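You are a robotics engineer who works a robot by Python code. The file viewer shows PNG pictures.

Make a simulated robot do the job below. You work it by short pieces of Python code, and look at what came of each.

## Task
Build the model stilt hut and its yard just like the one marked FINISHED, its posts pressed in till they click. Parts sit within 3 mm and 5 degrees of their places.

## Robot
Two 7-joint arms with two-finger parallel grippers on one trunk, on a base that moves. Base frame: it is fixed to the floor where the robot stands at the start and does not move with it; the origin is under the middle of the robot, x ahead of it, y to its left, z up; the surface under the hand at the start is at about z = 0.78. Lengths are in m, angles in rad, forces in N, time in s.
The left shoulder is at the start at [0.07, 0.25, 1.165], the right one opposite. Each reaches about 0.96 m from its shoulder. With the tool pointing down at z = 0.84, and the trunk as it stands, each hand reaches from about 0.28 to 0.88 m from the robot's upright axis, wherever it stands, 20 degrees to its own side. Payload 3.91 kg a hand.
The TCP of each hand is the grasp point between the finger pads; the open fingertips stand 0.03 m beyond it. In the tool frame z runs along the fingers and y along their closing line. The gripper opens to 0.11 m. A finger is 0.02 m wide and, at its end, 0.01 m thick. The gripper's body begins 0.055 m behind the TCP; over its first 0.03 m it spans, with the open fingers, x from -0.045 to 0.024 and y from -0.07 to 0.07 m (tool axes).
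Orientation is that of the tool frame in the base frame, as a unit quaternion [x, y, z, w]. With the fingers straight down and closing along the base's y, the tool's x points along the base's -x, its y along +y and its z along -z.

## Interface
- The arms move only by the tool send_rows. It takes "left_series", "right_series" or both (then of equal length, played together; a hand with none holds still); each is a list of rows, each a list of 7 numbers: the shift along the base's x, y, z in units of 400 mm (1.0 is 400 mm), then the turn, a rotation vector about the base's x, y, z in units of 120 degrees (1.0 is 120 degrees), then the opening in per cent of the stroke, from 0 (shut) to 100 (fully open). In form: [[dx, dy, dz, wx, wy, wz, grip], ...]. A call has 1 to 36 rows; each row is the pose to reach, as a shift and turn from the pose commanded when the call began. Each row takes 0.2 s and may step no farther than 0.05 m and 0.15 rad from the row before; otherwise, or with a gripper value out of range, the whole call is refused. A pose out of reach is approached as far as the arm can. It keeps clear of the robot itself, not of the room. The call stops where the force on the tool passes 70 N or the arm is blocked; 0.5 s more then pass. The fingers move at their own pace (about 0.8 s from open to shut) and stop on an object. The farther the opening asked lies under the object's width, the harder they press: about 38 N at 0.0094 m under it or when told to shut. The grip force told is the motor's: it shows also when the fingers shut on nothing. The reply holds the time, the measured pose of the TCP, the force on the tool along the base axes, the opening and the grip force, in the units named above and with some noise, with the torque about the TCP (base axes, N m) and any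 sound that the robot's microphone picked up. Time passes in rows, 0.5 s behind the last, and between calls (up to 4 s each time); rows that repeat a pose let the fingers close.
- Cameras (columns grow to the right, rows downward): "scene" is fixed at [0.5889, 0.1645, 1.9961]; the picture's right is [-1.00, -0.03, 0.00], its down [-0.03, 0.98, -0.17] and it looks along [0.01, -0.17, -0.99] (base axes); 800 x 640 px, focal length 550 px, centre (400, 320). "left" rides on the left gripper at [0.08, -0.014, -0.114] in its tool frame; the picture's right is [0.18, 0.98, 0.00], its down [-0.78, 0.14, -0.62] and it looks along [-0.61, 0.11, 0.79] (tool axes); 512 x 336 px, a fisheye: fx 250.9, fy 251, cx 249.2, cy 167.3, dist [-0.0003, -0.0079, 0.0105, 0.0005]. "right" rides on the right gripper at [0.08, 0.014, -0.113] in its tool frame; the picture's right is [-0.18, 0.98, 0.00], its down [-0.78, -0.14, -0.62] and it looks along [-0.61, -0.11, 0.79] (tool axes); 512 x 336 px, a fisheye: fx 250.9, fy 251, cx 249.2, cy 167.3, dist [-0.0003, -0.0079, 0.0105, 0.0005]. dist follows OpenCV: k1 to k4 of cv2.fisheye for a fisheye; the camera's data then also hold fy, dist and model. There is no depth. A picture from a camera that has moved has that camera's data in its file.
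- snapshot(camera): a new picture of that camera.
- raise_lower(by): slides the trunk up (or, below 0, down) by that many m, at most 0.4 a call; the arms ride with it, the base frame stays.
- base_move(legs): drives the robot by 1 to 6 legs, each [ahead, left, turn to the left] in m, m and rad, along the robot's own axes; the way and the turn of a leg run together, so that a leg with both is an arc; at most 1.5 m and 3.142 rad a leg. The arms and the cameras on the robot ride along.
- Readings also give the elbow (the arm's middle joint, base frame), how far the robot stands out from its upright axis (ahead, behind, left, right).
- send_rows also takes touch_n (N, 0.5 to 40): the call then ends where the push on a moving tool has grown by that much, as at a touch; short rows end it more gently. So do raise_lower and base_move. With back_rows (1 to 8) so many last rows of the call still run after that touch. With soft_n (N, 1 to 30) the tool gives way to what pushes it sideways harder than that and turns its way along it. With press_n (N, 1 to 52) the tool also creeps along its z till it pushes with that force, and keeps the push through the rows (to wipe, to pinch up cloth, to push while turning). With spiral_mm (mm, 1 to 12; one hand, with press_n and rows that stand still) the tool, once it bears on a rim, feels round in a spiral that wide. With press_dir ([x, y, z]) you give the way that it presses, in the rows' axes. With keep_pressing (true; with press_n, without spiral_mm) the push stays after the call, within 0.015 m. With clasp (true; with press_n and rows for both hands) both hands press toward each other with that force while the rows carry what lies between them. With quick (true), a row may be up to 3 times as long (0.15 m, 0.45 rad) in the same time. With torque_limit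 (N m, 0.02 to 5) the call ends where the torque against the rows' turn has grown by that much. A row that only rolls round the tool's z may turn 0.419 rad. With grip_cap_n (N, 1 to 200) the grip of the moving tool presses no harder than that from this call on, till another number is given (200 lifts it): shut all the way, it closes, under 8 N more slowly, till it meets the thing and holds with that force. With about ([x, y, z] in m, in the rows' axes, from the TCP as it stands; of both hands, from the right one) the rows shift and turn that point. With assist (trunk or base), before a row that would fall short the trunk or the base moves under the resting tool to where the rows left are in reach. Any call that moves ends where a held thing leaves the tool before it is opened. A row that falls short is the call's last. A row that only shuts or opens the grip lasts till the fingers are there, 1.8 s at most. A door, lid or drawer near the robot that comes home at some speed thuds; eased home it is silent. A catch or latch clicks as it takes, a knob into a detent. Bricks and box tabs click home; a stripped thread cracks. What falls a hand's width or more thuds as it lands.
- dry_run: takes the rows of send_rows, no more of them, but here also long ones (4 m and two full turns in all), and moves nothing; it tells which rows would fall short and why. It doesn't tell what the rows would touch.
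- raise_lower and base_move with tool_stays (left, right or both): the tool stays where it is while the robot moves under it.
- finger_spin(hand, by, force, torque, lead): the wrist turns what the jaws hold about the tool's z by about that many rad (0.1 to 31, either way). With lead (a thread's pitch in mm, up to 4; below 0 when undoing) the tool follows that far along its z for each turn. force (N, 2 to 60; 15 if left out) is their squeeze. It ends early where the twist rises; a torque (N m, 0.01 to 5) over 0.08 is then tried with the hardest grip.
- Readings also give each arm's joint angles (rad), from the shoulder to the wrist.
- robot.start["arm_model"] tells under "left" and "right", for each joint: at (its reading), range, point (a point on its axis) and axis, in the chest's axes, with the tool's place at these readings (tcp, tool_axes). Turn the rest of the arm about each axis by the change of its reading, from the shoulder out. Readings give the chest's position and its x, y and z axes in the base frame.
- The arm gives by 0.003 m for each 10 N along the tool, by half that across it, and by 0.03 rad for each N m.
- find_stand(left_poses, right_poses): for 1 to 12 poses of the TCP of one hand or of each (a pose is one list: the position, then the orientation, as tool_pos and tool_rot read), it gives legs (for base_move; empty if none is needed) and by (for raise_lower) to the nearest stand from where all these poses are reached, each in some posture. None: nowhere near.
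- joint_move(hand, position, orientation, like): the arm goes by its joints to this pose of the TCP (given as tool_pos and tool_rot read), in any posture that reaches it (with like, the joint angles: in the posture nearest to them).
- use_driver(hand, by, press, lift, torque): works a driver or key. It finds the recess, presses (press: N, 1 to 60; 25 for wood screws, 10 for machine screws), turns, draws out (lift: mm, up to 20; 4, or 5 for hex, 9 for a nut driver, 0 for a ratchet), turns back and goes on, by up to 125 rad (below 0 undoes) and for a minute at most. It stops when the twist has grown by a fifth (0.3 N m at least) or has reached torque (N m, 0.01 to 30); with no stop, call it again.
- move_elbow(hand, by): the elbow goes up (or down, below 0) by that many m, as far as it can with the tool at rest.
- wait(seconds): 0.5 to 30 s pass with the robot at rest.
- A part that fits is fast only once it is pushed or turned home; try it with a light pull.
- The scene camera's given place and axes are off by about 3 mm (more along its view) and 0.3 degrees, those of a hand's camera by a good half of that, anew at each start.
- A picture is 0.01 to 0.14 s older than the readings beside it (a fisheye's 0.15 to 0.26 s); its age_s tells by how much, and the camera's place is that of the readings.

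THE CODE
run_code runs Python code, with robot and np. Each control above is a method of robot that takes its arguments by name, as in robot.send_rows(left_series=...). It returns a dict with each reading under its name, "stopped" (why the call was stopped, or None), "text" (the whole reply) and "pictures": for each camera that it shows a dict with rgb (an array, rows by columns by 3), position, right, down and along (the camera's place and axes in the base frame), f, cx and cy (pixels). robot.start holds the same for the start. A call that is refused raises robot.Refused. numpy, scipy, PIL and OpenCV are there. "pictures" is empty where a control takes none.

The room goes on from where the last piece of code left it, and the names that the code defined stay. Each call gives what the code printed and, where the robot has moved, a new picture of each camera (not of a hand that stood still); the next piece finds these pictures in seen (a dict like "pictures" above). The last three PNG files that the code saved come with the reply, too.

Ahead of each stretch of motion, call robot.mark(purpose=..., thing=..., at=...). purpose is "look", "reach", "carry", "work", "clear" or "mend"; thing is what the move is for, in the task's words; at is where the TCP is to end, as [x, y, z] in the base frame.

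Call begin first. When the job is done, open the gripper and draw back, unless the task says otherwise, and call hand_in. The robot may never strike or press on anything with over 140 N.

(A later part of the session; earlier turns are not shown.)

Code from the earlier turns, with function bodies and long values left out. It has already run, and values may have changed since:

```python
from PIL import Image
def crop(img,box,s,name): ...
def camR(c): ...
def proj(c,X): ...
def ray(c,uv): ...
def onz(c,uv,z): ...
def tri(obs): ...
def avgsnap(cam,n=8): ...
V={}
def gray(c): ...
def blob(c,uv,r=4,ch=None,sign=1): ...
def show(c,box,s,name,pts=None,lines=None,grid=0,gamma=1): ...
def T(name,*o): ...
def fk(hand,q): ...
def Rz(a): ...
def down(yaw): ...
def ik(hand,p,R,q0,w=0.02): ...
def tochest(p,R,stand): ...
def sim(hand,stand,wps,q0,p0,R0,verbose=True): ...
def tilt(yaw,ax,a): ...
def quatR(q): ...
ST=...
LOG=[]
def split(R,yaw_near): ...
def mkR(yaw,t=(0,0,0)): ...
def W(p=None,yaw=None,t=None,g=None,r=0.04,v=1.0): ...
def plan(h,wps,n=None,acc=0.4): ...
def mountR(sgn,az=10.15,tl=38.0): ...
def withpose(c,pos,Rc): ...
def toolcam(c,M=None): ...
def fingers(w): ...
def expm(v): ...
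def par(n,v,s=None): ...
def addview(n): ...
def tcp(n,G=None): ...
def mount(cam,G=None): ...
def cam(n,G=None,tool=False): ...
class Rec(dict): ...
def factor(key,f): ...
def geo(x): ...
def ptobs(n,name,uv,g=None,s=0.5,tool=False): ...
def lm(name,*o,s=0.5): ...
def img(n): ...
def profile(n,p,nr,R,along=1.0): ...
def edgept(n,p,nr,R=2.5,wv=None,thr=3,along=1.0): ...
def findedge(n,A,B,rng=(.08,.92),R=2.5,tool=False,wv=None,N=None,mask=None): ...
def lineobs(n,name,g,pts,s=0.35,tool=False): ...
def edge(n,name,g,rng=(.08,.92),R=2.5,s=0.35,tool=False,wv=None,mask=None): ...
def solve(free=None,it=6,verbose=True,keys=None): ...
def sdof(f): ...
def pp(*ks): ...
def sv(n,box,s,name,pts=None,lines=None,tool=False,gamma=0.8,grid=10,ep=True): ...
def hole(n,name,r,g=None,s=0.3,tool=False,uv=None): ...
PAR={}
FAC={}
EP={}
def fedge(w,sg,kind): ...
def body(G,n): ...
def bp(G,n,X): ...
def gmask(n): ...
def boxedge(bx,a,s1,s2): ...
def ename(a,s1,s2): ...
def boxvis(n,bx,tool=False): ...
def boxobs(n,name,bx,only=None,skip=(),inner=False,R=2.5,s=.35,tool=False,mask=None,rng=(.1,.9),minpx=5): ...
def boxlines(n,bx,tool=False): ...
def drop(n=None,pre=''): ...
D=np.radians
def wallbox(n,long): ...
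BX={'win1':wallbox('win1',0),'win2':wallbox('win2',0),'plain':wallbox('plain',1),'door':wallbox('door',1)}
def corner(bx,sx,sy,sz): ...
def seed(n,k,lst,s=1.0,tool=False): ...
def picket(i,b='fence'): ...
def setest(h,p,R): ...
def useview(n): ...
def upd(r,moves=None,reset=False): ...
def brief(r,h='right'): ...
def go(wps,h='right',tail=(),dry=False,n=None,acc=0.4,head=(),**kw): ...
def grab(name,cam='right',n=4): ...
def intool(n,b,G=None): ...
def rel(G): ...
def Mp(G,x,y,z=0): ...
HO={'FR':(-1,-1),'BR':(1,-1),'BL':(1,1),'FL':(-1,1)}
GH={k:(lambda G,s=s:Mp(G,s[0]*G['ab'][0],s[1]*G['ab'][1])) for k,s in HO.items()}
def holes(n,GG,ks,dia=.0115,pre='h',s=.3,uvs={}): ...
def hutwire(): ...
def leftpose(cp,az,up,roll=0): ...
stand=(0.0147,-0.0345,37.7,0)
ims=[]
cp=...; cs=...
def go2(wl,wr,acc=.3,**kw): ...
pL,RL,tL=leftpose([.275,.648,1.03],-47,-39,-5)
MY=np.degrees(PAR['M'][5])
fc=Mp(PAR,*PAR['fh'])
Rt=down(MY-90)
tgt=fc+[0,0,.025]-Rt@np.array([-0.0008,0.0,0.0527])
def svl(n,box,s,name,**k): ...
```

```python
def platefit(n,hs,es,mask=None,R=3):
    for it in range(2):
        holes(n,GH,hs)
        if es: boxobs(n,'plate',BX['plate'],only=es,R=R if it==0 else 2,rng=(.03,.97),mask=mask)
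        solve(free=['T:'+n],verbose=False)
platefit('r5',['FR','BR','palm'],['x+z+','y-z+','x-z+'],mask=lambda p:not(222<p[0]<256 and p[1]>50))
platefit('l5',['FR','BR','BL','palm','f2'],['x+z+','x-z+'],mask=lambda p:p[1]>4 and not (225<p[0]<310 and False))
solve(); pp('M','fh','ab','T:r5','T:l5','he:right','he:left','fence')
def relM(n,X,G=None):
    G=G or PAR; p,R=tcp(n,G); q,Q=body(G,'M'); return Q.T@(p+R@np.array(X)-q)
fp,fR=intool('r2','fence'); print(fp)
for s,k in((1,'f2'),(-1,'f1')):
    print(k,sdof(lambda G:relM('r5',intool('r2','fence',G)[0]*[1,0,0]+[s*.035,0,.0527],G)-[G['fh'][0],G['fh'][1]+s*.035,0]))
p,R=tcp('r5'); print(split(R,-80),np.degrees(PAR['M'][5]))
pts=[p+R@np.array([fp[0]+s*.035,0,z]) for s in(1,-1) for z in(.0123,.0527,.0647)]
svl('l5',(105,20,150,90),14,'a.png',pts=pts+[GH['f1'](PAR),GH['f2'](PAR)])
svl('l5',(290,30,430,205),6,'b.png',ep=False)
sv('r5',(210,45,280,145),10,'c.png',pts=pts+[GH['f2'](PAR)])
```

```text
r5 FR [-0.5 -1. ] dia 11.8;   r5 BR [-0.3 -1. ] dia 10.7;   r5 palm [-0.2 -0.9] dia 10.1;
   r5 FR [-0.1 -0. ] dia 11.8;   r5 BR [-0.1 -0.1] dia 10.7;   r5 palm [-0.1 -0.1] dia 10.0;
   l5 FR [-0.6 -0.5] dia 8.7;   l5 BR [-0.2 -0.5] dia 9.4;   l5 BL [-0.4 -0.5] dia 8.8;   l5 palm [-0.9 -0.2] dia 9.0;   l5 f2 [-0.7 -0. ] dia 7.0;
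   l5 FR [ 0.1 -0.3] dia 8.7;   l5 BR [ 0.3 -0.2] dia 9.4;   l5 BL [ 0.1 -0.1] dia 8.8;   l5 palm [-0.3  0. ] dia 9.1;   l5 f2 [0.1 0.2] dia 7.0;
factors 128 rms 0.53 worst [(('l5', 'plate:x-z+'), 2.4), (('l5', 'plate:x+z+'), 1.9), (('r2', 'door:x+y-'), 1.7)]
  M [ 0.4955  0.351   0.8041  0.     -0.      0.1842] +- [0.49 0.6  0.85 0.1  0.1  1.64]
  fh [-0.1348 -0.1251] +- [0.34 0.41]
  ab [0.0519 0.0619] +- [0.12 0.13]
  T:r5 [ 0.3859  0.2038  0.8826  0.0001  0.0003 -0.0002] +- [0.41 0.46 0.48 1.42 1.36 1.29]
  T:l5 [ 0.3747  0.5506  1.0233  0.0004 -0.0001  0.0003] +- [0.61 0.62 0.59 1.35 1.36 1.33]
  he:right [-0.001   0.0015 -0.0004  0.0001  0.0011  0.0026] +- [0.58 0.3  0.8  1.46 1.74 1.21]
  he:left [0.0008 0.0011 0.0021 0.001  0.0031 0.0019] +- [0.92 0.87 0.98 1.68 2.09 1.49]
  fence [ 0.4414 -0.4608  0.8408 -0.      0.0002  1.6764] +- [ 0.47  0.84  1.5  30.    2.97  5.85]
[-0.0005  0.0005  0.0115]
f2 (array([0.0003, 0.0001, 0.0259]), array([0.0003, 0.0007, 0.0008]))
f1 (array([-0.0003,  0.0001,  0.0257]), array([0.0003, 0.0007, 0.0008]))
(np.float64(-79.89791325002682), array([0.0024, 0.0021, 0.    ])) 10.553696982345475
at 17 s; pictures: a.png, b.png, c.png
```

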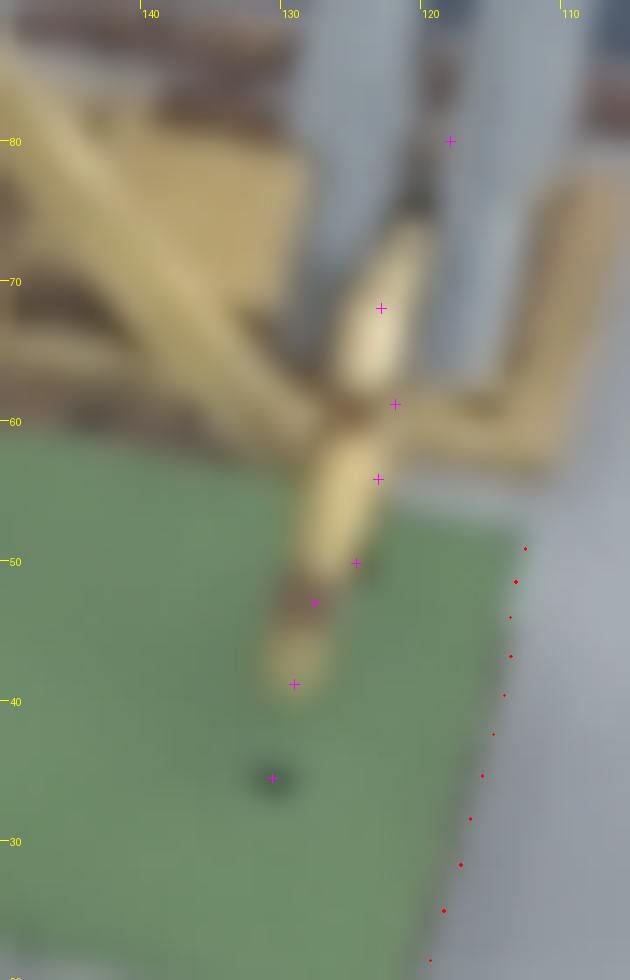

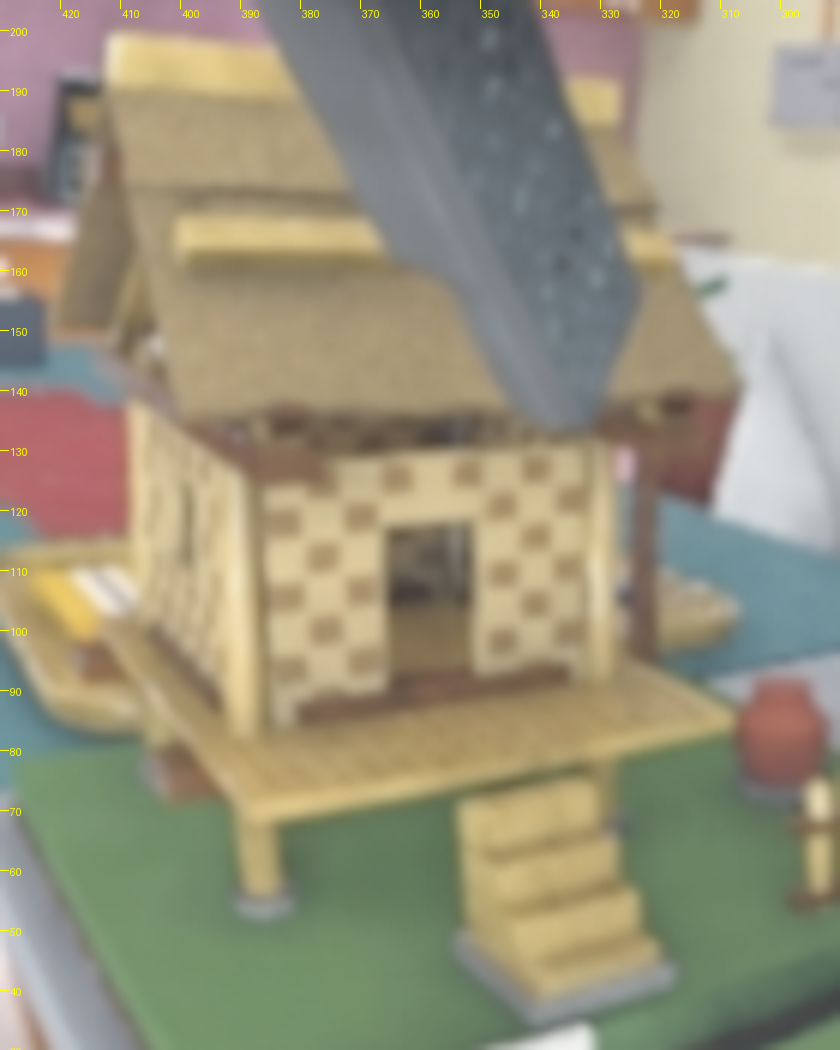

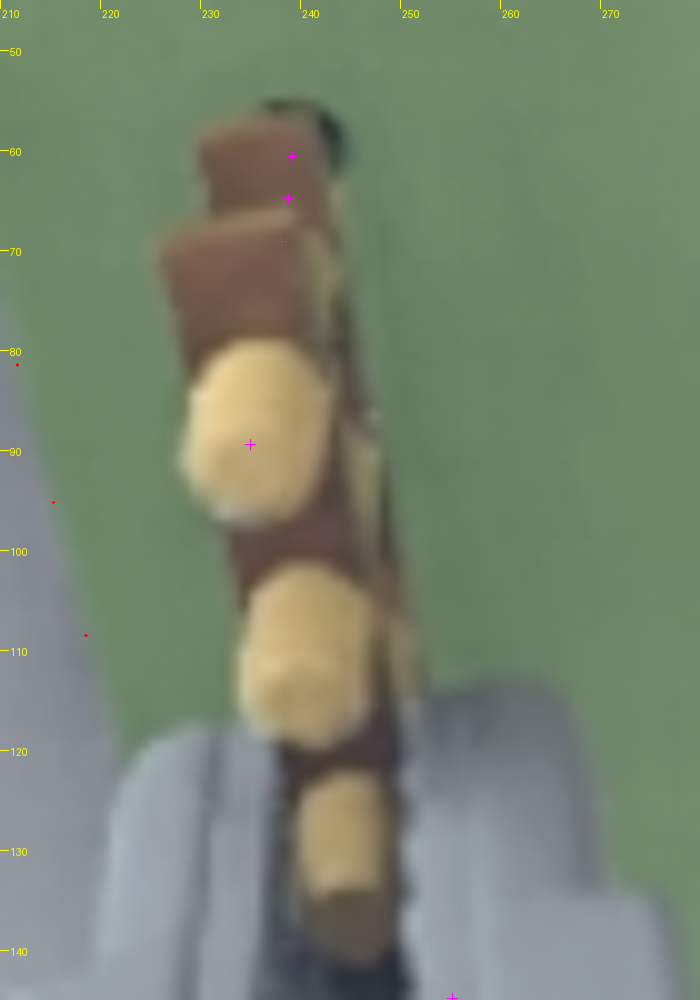

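```python
drop('l5','plate:x-'); solve(verbose=False)
useview('r5'); p=ST['right']['p']; MY=np.degrees(PAR['M'][5])
tgt=p+[-0.0002,0,-0.0268]
robot.mark(purpose='carry',thing='fence',at=[float(x) for x in tgt])
r=go([W(p+[-0.0002,0,-0.008],MY-90,(0,0,0),v=.1,r=0),W(tgt,v=.045)],touch_n=6,acc=.1)
grab('r6'); grab('l6','left')
svl('l6',(105,20,150,90),14,'a.png',pts=[GH['f1'](PAR),GH['f2'](PAR)])
```

```text
t 20.1 stop: None | est [0.386  0.2037 0.8557] -79.47 read [0.3864 0.2039 0.8552] yaw -79.29 tilt [0.23 0.1 ] 
    F [-0.5, 2.3, 1.0] Tq [0.12, 0.0, -0.03] w 0.007 gf 37.8 q [1.223, 0.456, -1.534, 2.035, -1.906, 1.599, 0.466] elb [0.5936, -0.1049, 1.043]
at 20 s; pictures: scene, right, a.png
```

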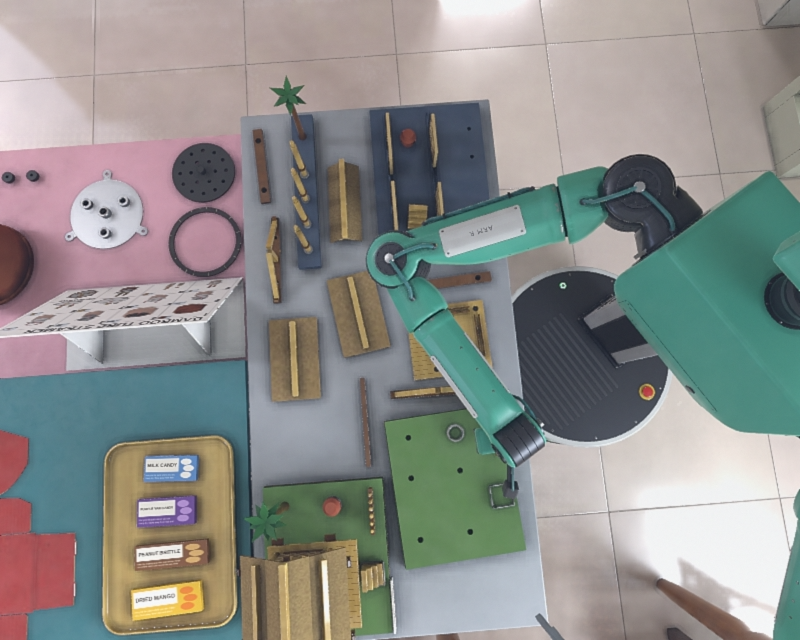

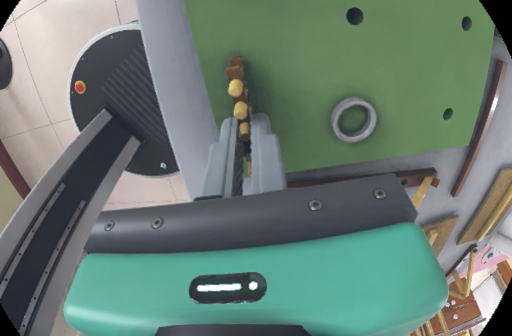

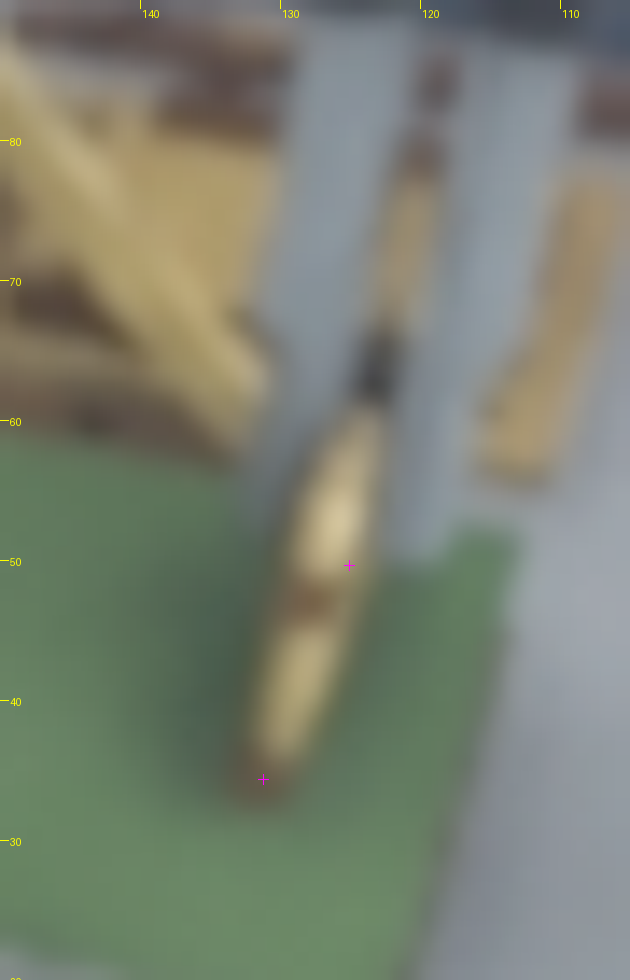

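```python
p=ST['right']['p']; tgt=p+[0,0.0002,-0.003]
robot.mark(purpose='carry',thing='fence',at=[float(x) for x in tgt])
r=go([W(tgt,v=.02)],touch_n=4,acc=.1)
grab('r7')
for n in('r6','r7'):
    platefit(n,['FR','BR','palm'],['x+z+','y-z+','x-z+'],mask=lambda p:not(222<p[0]<256 and p[1]>50))
solve(); pp('M','T:r5','T:r6','T:r7')
for n in('r5','r6','r7'): print(n,sdof(lambda G:relM(n,[0,0,0],G)),V[n]['cmd'][0],split(tcp(n)[1],-80),split(V[n]['cmd'][1],-80))
```

```text
t 21.2 stop: stopped in row 3 (right hand): the force on the tool changed by as much as was asked; the commanded pose now lies on the row's line, as far along as the tool got | est [0.3867 0.2042 0.8552] -79.29 read [0.3867 0.2042 0.8552] yaw -79.29 tilt [0.07 0.09] 
    F [0.2, 0.2, 0.6] Tq [-0.01, -0.01, -0.02] w 0.007 gf 38.3 q [1.223, 0.454, -1.534, 2.032, -1.904, 1.6, 0.466] elb [0.5936, -0.1049, 1.043]
   > stopped in row 3 (right hand): the force on the tool changed by as much as was asked; the commanded pose now lies on the row's line, as far along as the tool got
   r6 FR [-1.1 -0.3] dia 11.6;   r6 BR [-1.1 -0.6] dia 10.3;   r6 palm [-0.9 -1. ] dia 9.6;
   r6 FR [-0.2  0.2] dia 11.7;   r6 BR [-0.  0.] dia 10.4;   r6 palm [-0.  -0.1] dia 9.6;
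   r7 FR [ 0.1 -0.5] dia 11.6;   r7 BR [-0.1 -0.6] dia 10.2;   r7 palm [ 0.1 -0.7] dia 9.4;
   r7 FR [-0.1  0.1] dia 11.6;   r7 BR [-0.1 -0.1] dia 10.3;   r7 palm [-0.1 -0.1] dia 9.4;
factors 139 rms 0.47 worst [(('l5', 'plate:x+z+'), 1.8), (('r2', 'door:x+y-'), 1.7)]
  M [ 0.4956  0.3509  0.8042 -0.      0.      0.1839] +- [0.42 0.55 0.83 0.1  0.1  1.45]
  T:r5 [ 0.3862  0.2038  0.8822  0.     -0.     -0.0001] +- [0.35 0.38 0.4  1.39 1.33 1.25]
  T:r6 [ 0.3861  0.2036  0.8565 -0.0002 -0.0004 -0.0003] +- [0.34 0.38 0.39 1.39 1.3  1.24]
  T:r7 [ 0.3865  0.2039  0.856   0.0001  0.0004 -0.0003] +- [0.34 0.37 0.39 1.38 1.3  1.23]
r5 (array([-0.1345, -0.1246,  0.0779]), array([0.0003, 0.0005, 0.0008])) [0.386 0.204 0.882] (np.float64(-79.89391454207666), array([0.0023, 0.0018, 0.    ])) (np.float64(-79.43200444082719), array([0.0001, 0.0004, 0.    ]))
r6 (array([-0.1346, -0.1248,  0.0523]), array([0.0003, 0.0005, 0.0008])) [0.3858 0.204  0.8552] (np.float64(-79.32072702868491), array([0.0044, 0.0019, 0.    ])) (np.float64(-79.00021424574528), array([-0.0022, -0.0014, -0.    ]))
r7 (array([-0.1342, -0.1245,  0.0517]), array([0.0003, 0.0005, 0.0008])) [0.3867 0.2042 0.8552] (np.float64(-79.35875491038951), array([0.0014, 0.0028, 0.    ])) (np.float64(-79.28834991428961), array([0.0013, 0.0015, 0.    ]))
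at 21 s; pictures: scene
```

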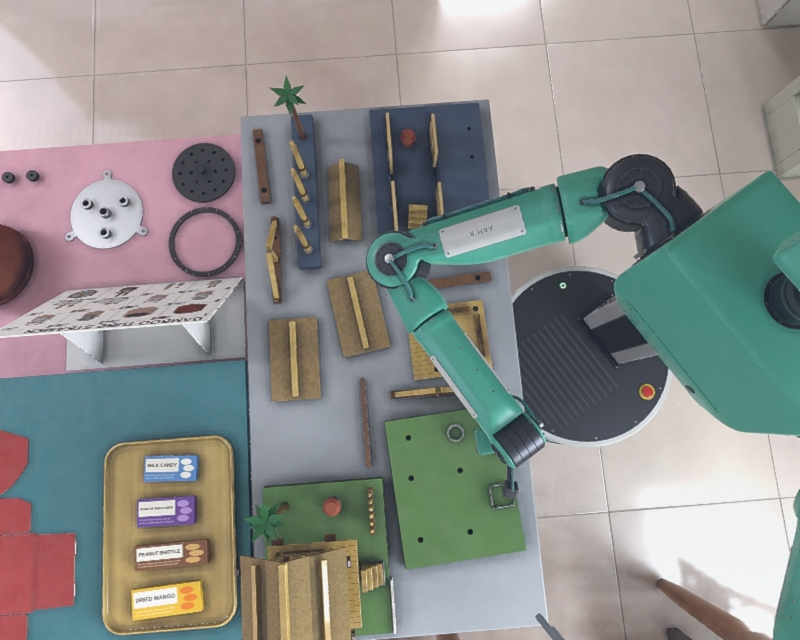

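```python
useview('r7'); p=ST['right']['p']
print(onz(cam('scene0'),[(308.3,249.8),(307,224.2),(305.8,199.3),(304.6,174.6),(302.5,136.3)],0.804))
robot.mark(purpose='clear',thing='fence',at=[float(p[0]),float(p[1]),0.92])
ST['right']['g']=25
tgt=[0.806,-0.191,1.0]
r=go([W([p[0],p[1],.905],v=.6,r=.0)],head=[25],acc=.4) if False else None
rows,k=plan('right',[W([p[0],p[1],.935],v=.7,r=.04),W([0.62,0.0,1.01],-70,(0,0,0),36,r=.1),W(tgt,-60)],None,.35)
print(len(rows))
# the first rows (let go, rise) and the reach run as one flowing call
robot.mark(purpose='reach',thing='post',at=tgt)
r=go([W([p[0],p[1],.935],v=.7,r=.04),W([0.62,0.0,1.01],-70,(0,0,0),36,r=.1),W(tgt,-60)],head=[25],acc=.35)
grab('r8'); grab('s8','scene'); grab('l8','left',8)
sv('r8',(100,0,460,220),3.8,'a.png')
```

```text
[[ 0.8035 -0.1894  0.804 ]
 [ 0.81   -0.2494  0.804 ]
 [ 0.8164 -0.3087  0.804 ]
 [ 0.8228 -0.3684  0.804 ]
 [ 0.8335 -0.463   0.804 ]]
18
t 26.2 stop: None | est [ 0.806 -0.191  1.   ] -60.00 read [ 0.8043 -0.1919  1.0019] yaw -60.00 tilt [ 0.04 -0.16] 
    F [-0.4, -0.2, -0.3] Tq [-0.02, 0.01, 0.0] w 0.0391 gf 0.1 q [1.346, 1.396, -1.243, 1.555, -1.613, 1.67, -1.286] elb [0.5306, -0.4462, 1.1551]
at 26 s; pictures: scene, right, a.png
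```

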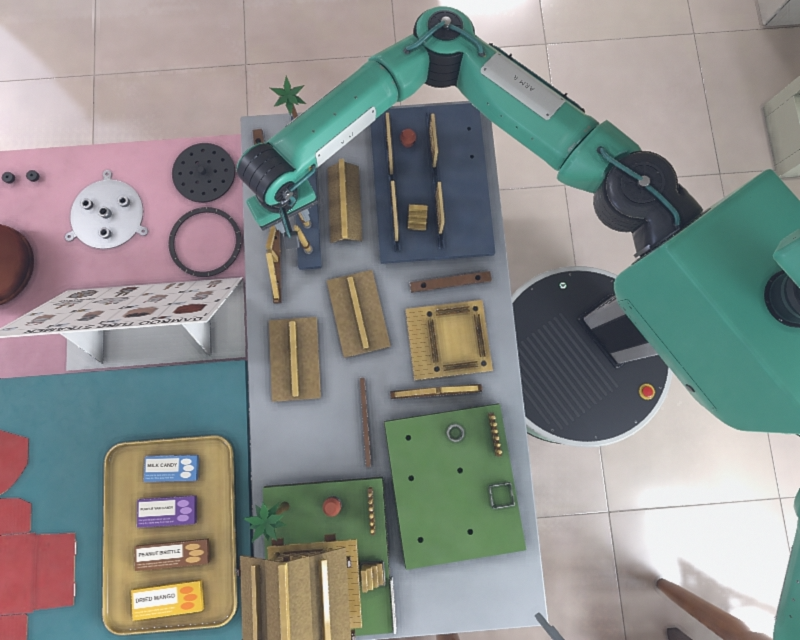

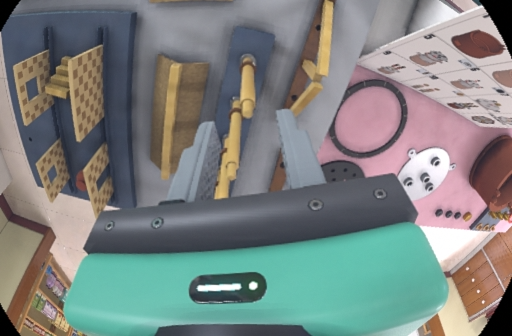

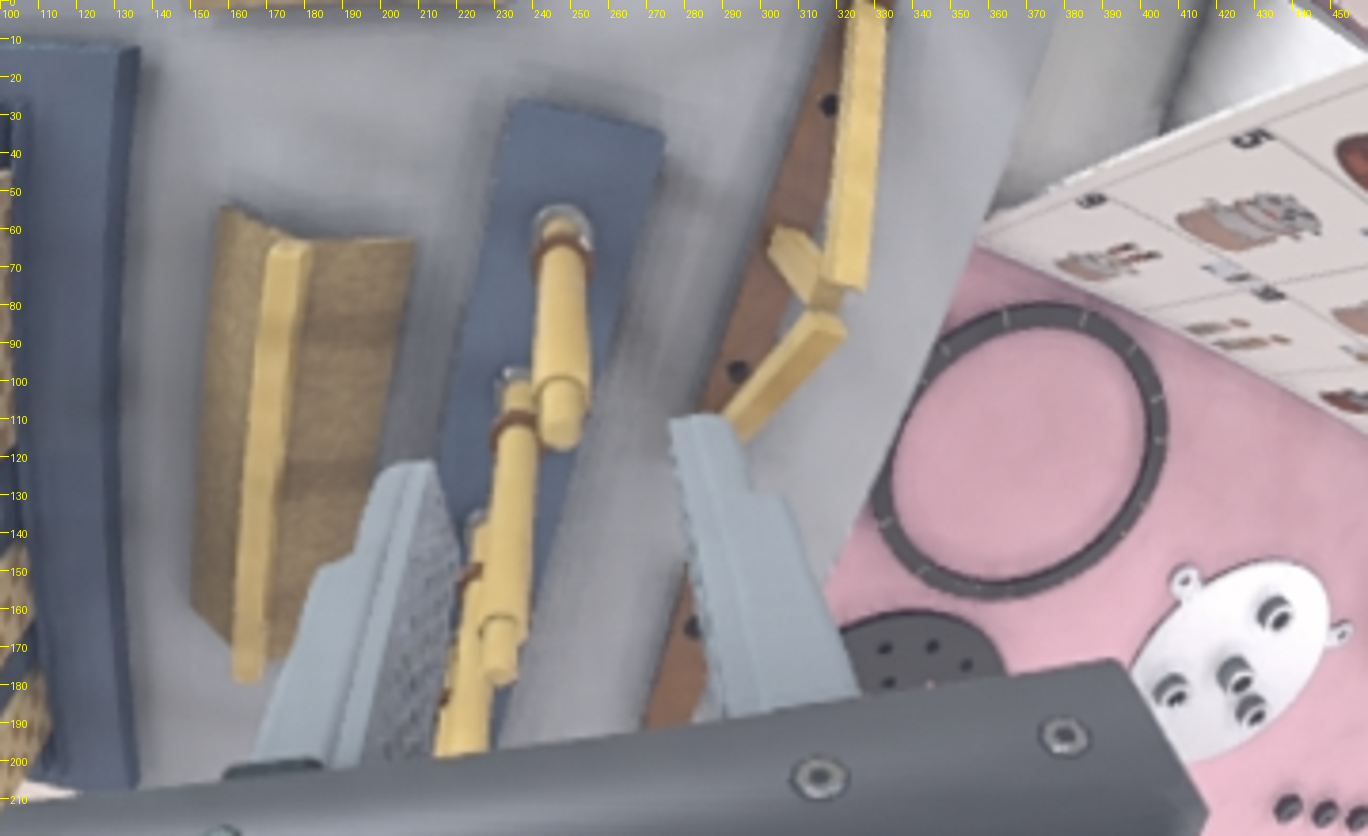

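```python
sv('r8',(215,45,275,185),8,'a.png',grid=5)
sv('r8',(0,0,150,230),4.5,'b.png',lines=sum([boxlines('r8',BX[k]) for k in('win1','win2','plain','door','rack')],[]))
svl('l8',(155,95,230,160),14,'c.png')
```

```text
at 26 s; pictures: a.png, b.png, c.png
```

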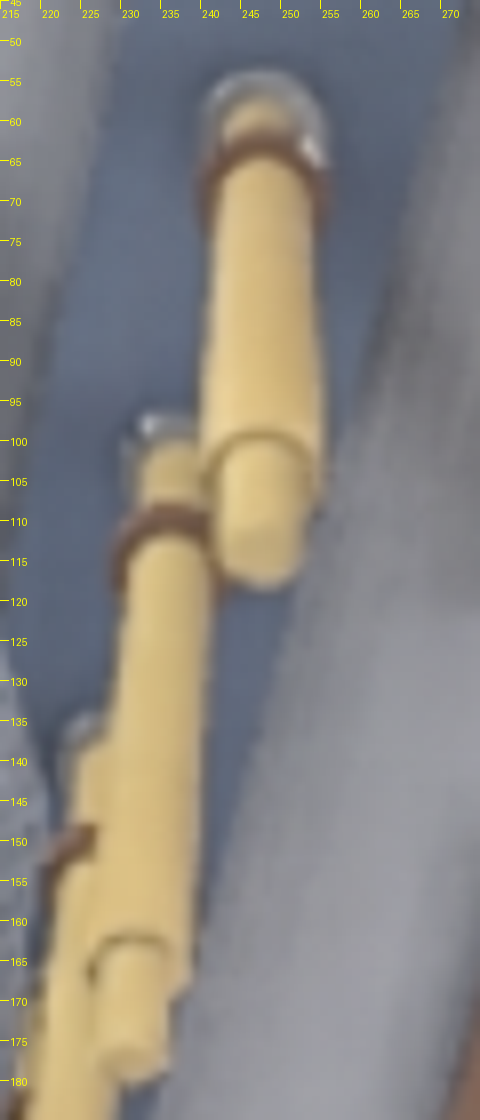

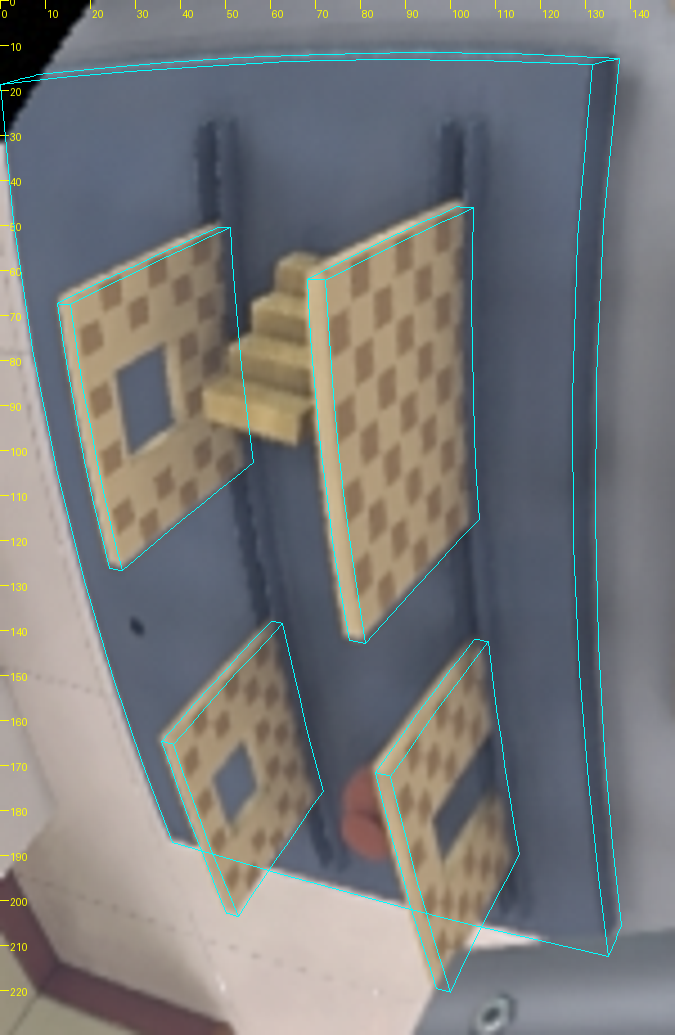

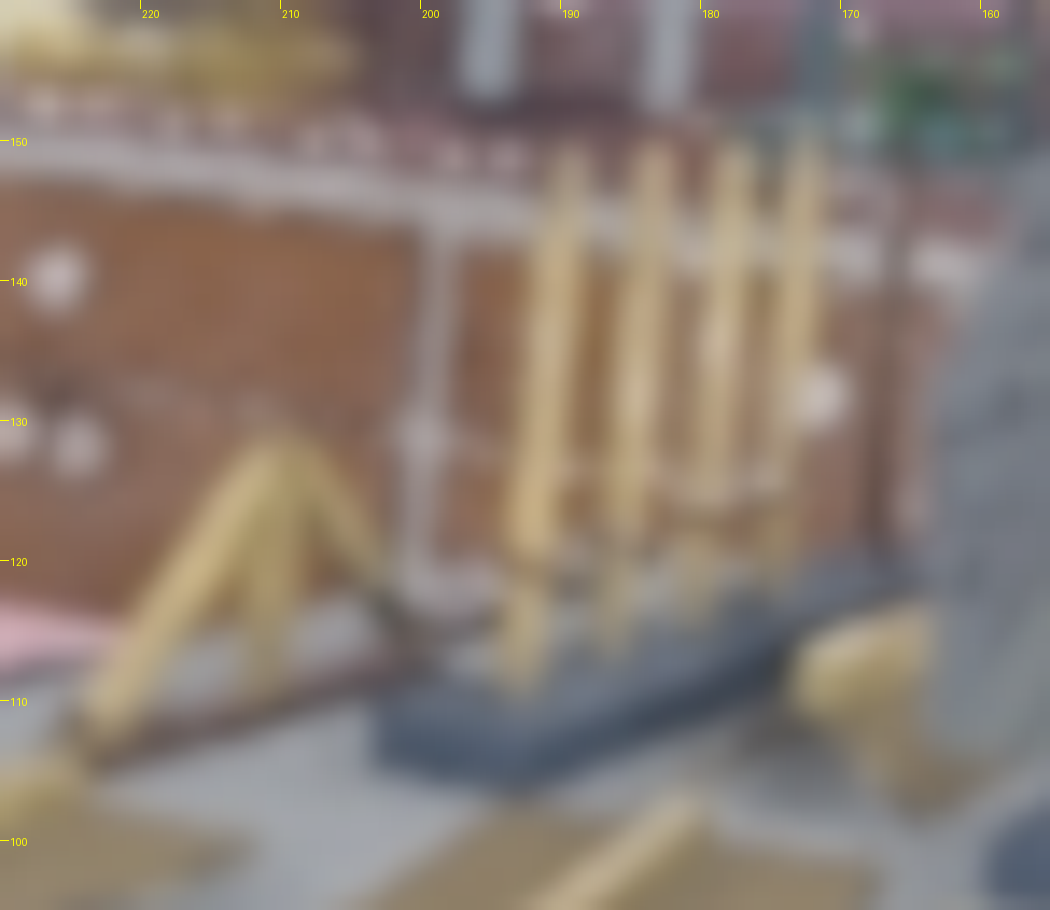

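```python
src3=r'''
def circ(b,zf,rf):
    def g(G,ph):
        p,R=b(G); ph=np.atleast_1d(ph); r=rf(G); return p+np.c_[r*np.cos(ph),r*np.sin(ph),np.full(len(ph),zf(G))]@R.T
    return g
def arcobs(n,name,b,zf,rf,arc=(-80,80),R=1.8,s=.35,tool=False,mask=None,N=None,wv=None,absang=False):
    g=circ(b,zf,rf); c=cam(n,tool=tool); p,Q=b(PAR); d=Q.T@(c['position']-p); a0=0 if absang else np.arctan2(d[1],d[0])
    px=rf(PAR)/np.linalg.norm(d-[0,0,zf(PAR)])*c['f']; N=N or int(np.clip(px*np.radians(arc[1]-arc[0])/2,5,24)); gm=gmask(n)
    ph=a0+np.radians(np.linspace(*arc,N)); A=proj(c,g(PAR,ph)); B=proj(c,g(PAR,ph+1e-3)); T_=(B-A)/np.linalg.norm(B-A,axis=1)[:,None]; Nn=np.c_[-T_[:,1],T_[:,0]]
    E=[];ix=[]; H,Wd=c['rgb'].shape[:2]
    for i in range(N):
        if not(2<A[i,0]<Wd-2 and 2<A[i,1]<H-2) or (gm and not tool and not gm(A[i])) or (mask and not mask(A[i])): continue
        e=edgept(n,A[i],Nn[i],R,wv,along=.5)
        if e is not None: E.append(e); ix.append(i)
    if len(E)<2: print('no arc',n,name); FAC.pop((n,name),None); return
    E=np.array(E); ph=ph[ix]; Nn=Nn[ix]; k=1/s/np.sqrt(max(len(E)/3,1)); EP[(n,name)]=E
    factor((n,name),lambda G:((proj(cam(n,G,tool),g(G,ph))-E)*Nn).sum(1)*k)
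def cylside(n,b,z0,z1,rf,sg,tool=False):
    def g(G):
        p,R=b(G); cp=cam(n,G,tool)['position']; d=R.T@(cp-p); r=rf(G); a=np.arctan2(d[1],d[0])+sg*np.arccos(min(r/np.hypot(d[0],d[1]),1))
        return tuple(p+R@np.array([r*np.cos(a),r*np.sin(a),z]) for z in(z0(G),z1(G)))
    return g
def cylobs(n,name,b,z0,z1,rf,sides=(-1,1),tool=False,mask=None,usegm=True,**k):
    gm=gmask(n) if usegm else None; mk=lambda p:(gm is None or gm(p)) and (mask is None or mask(p))
    for sg in sides: edge(n,name+'%+d'%sg,cylside(n,b,z0,z1,rf,sg,tool),tool=tool,mask=mk,**k)
def K(n,i,o=0): return lambda G:G[n][i]+o
def C(v): return lambda G:v
def B_(n): return lambda G:body(G,n)
def circlines(b,zf,rf): return circ(b,zf,rf)(PAR,np.linspace(0,2*np.pi,17))
'''
open('ba3.py','w').write(src3); exec(src3)
for it in range(2):
    for k in('win1','win2','plain','door'): boxobs('r8',k,BX[k],only=['y+z+','x+y+','x-y-'],R=2.2,mask=lambda p:not(74<p[0]<92 and 168<p[1]<192))
    boxobs('r8','rack',BX['rack'],only=['y-z+'],R=2.2,mask=lambda p:55<p[0]<88); boxobs('r8','rack',BX['rack'],only=['x+z-'],R=2.2)
    solve(verbose=it)
par('pd',[.0085,.003,.008,.039,.0055,.138,.004,.155],[.002,.002,.002,.005,.001,.01,.001,.01])
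par('prack',[.818,-.321,.804,0,0,D(6.3)],[1,1,1,1e-4,1e-4,1]); par('prackd',[.048,.345])
BX['prack']=lambda G:(*body(G,'prack'),np.r_[-G['prackd']/2,G['tab'][0]-G['prack'][2]],np.r_[G['prackd']/2,0])
feet=[(308.3,249.8),(307,224.2),(305.8,199.3),(304.6,174.6)]; tops=[(296.0,227.0),(294.3,198.2),(293.0,170),(291.6,142.4)]; cols=[(305.8,244.4),(304.2,218.1),(302.9,192.3),(301.6,166.7)]
def PZ(b,i,o=0): return lambda G:bp(G,b,[0,0,G['pd'][i]+o])
for i in range(4):
    b='post%d'%(i+1); par(b,np.r_[onz(cam('scene0'),feet[i],.804)[0],0,0,0],[1,1,1,.015,.015,1e-4])
    factor(('c',b+'z'),lambda G,b=b:np.array([(G[b][2]-G['prack'][2])/.0002]))
    ptobs('scene0',b+'foot',feet[i],PZ(b,1),.6); ptobs('scene0',b+'top',tops[i],PZ(b,7),.6); ptobs('scene0',b+'col',cols[i],PZ(b,3),.6)
for b,uvs in(('post1',[(247.8,61.5),(247.8,70.5),(247.5,105.2),(247.4,114.2)]),('post2',[(237,103.5),(235.7,116),(232,166),(231.5,177)])):
    for i,uv in zip((1,3,5,7),uvs): ptobs('r8','seed:%s%d'%(b,i),uv,PZ(b,i),1)
seed('scene0','prack',[((1,-1,1),(291.2,115.3)),((-1,-1,1),(312.3,114.4)),((1,1,1),(297.8,267)),((-1,1,1),(321.5,265.5))]); seed('r8','prack',[((-1,1,1),(234.8,27)),((1,1,1),(274.7,36))])
ptobs('left0','post1col',(29,152.5),PZ('post1',3,-.002),.7); ptobs('left0','post2col',(13,152),PZ('post2',3,-.002),.7); ptobs('left0','post1foot',(37.6,143),PZ('post1',1),.7); ptobs('left0','post2foot',(21.5,143),PZ('post2',1),.7)
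solve(); drop(pre='seed')
def postobs(n,b,parts='fcsSpt',tool=False,mask=None,R=1.8,rng=(.08,.92)):
    bb=B_(b)
    if 'f' in parts: arcobs(n,b+'F',bb,C(0.0),K('pd',0),(-60,60),tool=tool,R=R,mask=mask,s=.5)
    if 'c' in parts: arcobs(n,b+'C',bb,K('pd',3),K('pd',4),(-50,50),tool=tool,R=R,mask=mask)
    if 's' in parts: cylobs(n,b+'s',bb,K('pd',3,.025),K('pd',5),K('pd',4),tool=tool,mask=mask,R=R,rng=rng)
    if 'S' in parts: arcobs(n,b+'S',bb,K('pd',5),K('pd',6),(-50,50),tool=tool,R=1.2,s=.8,mask=mask)
    if 'p' in parts: cylobs(n,b+'p',bb,K('pd',5,.008),K('pd',7),K('pd',6),tool=tool,mask=mask,R=R)
    if 't' in parts: arcobs(n,b+'T',bb,K('pd',7),K('pd',6),(110,250),tool=tool,R=R,mask=mask,s=.5)
def postlines(b): return [circlines(B_(b),zf,K('pd',ri)) for zf,ri in((C(0.),0),(K('pd',3),2),(K('pd',5),4),(K('pd',7),6))]
for it in range(2):
    postobs('r8','post1','fcspt',rng=(.05,.8)); postobs('r8','post2','cspt',mask=lambda p:not(p[0]>238 and p[1]<122) and not(p[0]<229 and p[1]>135))
    for i,uv in enumerate([(248,105.3)]): ptobs('r8','post1sh',(247.6,105),PZ('post1',5),.7)
    ptobs('r8','post2sh',(232,166.2),PZ('post2',5),.7)
    boxobs('r8','prack',BX['prack'],only=['y+z-','x-z+','x+z+'],R=2,mask=lambda p:p[1]<115,rng=(.05,.98)); boxobs('scene0','prack',BX['prack'],only=['y-z+','x+z+','y+z-'],R=1.5,mask=lambda p:p[1]>235 or p[1]<138)
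    solve()
pp('pd','post1','post2','post3','post4','prack','tab','T:r8','wdim','he:right','he:scene')
sv('r8',(205,15,285,185),7,'a.png',lines=postlines('post1')+postlines('post2')+boxlines('r8',BX['prack']))
sv('scene0',(275,105,335,275),7,'b.png',lines=sum([postlines('post%d'%i) for i in(1,2,3,4)],[])+boxlines('scene0',BX['prack']))
svl('l8',(155,95,230,160),14,'c.png',lines=sum([postlines('post%d'%i) for i in(1,2,3,4)],[])+boxlines('l8',BX['prack']))
```

```text
factors 153 rms 0.47 worst [(('l5', 'plate:x+z+'), 1.8), (('r2', 'door:x+y-'), 1.7)]
factors 187 rms 0.45 worst [(('l5', 'plate:x+z+'), 1.8), (('r2', 'door:x+y-'), 1.7)]
no edge r8 post2p+1
factors 193 rms 0.53 worst [(('r8', 'prack:x-z+'), 2.9), (('r8', 'prack:x+z+'), 2.0), (('l5', 'plate:x+z+'), 1.8), (('r2', 'door:x+y-'), 1.7)]
no edge r8 post2p+1
factors 193 rms 0.53 worst [(('r8', 'prack:x-z+'), 2.8), (('r8', 'prack:x+z+'), 2.3), (('l5', 'plate:x+z+'), 1.8), (('r2', 'door:x+y-'), 1.7)]
  pd [0.01   0.0028 0.008  0.0411 0.006  0.1396 0.0038 0.1544] +- [0.58 1.77 2.   2.03 0.12 2.57 0.11 2.51]
  post1 [ 0.8037 -0.1908  0.7993 -0.0002 -0.0003 -0.    ] +- [0.64 0.83 2.56 5.88 3.26 0.1 ]
  post2 [ 0.8102 -0.2508  0.7993 -0.0004  0.0018 -0.    ] +- [0.68 1.13 2.56 9.55 4.05 0.1 ]
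  post3 [ 0.8166 -0.3097  0.7993  0.0023  0.002  -0.    ] +- [ 1.18  1.39  2.57 10.05  9.3   0.1 ]
  post4 [ 0.8232 -0.3697  0.7993  0.0003  0.003   0.    ] +- [ 1.21  1.47  2.57 10.26  9.37  0.1 ]
  prack [ 0.8181 -0.3346  0.7993  0.      0.      0.1073] +- [0.74 1.   2.56 0.1  0.1  3.36]
  tab [0.7811] +- [1.55]
  T:r8 [ 0.8043 -0.1933  1.0012 -0.0005  0.0001  0.0018] +- [0.49 0.47 0.54 1.28 1.33 1.11]
  wdim [0.0891 0.1089 0.0063 0.078 ] +- [0.28 0.28 0.13 5.  ]
  he:right [-0.0012  0.0014 -0.0004 -0.0003  0.001   0.002 ] +- [0.51 0.26 0.77 1.2  1.43 1.04]
  he:scene [-0.0016  0.0028  0.0002  0.0015  0.0013  0.0009] +- [2.29 2.05 1.35 1.67 1.91 0.88]
at 26 s; pictures: a.png, b.png, c.png
```

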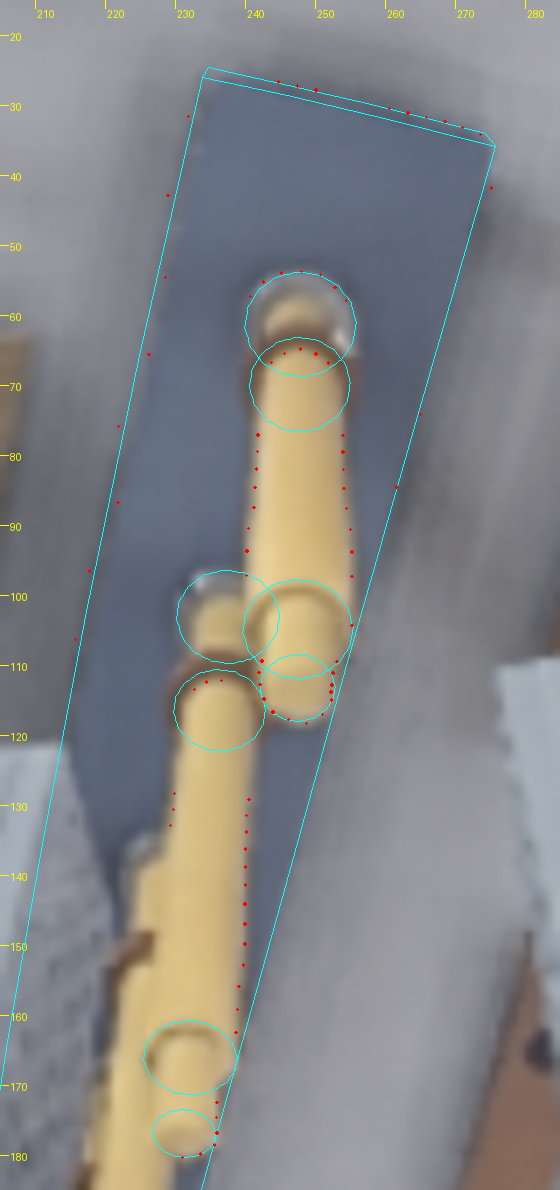

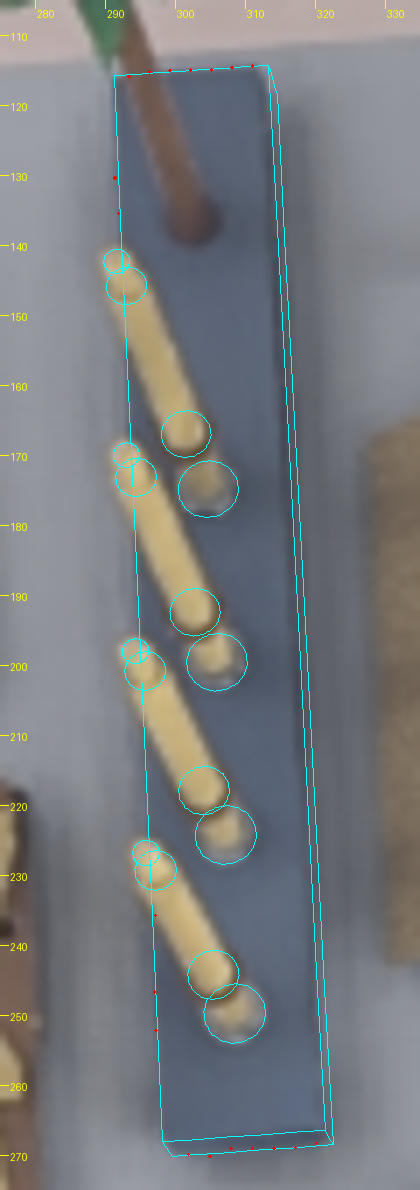

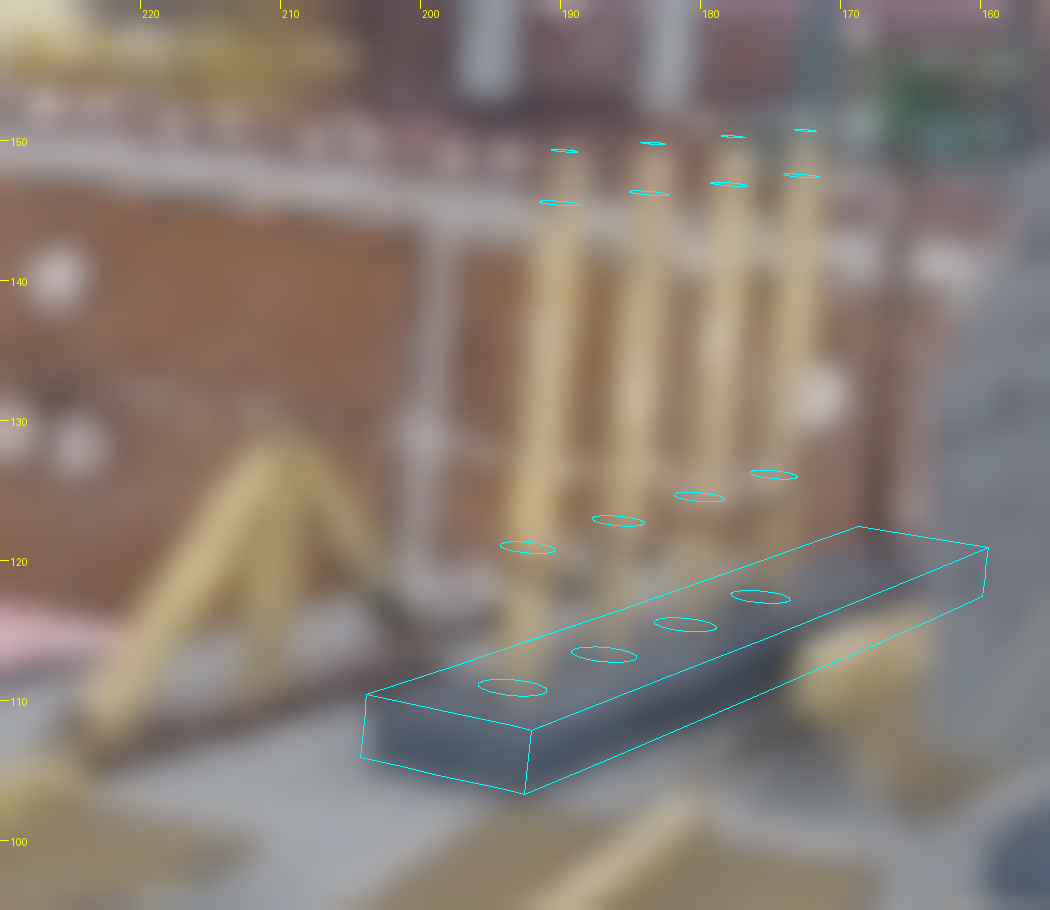

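```python
drop('r8','prack:x'); solve()
useview('r8'); q=bp(PAR,'post1',[0,0,.115]); tgt=[q[0],q[1],.928]; print(tgt)
robot.mark(purpose='reach',thing='post',at=[float(x) for x in tgt])
r=go([W([q[0],q[1],.975],-60,(0,0,0),32,r=.01,v=.5),W(tgt,g=26,v=.45)],tail=[0],acc=.25)
grab('r9')
def rackfit(n,R=2.5,ks=('win1','win2','plain','door')):
    for it in range(2):
        for k in ks: boxobs(n,k,BX[k],only=['y+z+','x+y+','x-y-'],R=R-.5*it)
        solve(free=['T:'+n],verbose=False)
rackfit('r9',ks=('plain','win1'))
sv('r9',(0,0,340,230),4,'a.png',lines=postlines('post1')+postlines('post2')+boxlines('r9',BX['prack'])+sum([boxlines('r9',BX[k]) for k in('win1','win2','plain','door','rack')],[]))
```

```text
factors 191 rms 0.46 worst [(('l5', 'plate:x+z+'), 1.8), (('r2', 'door:x+y-'), 1.8)]
[np.float64(0.8035805086763733), np.float64(-0.19080671526270376), 0.928]
t 28.3 stop: None | est [ 0.8036 -0.1908  0.928 ] -60.00 read [ 0.8046 -0.1901  0.9285] yaw -60.00 tilt [-0.06 -0.1 ] 
    F [-0.1, -0.1, 0.0] Tq [-0.03, 0.05, -0.02] w 0.0107 gf 37.9 q [1.227, 1.386, -1.288, 1.548, -1.634, 1.51, -1.281] elb [0.531, -0.4439, 1.1409]
no edge r9 win1:y+z+
no edge r9 win1:y+z+
at 28 s; pictures: scene, right, a.png
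```

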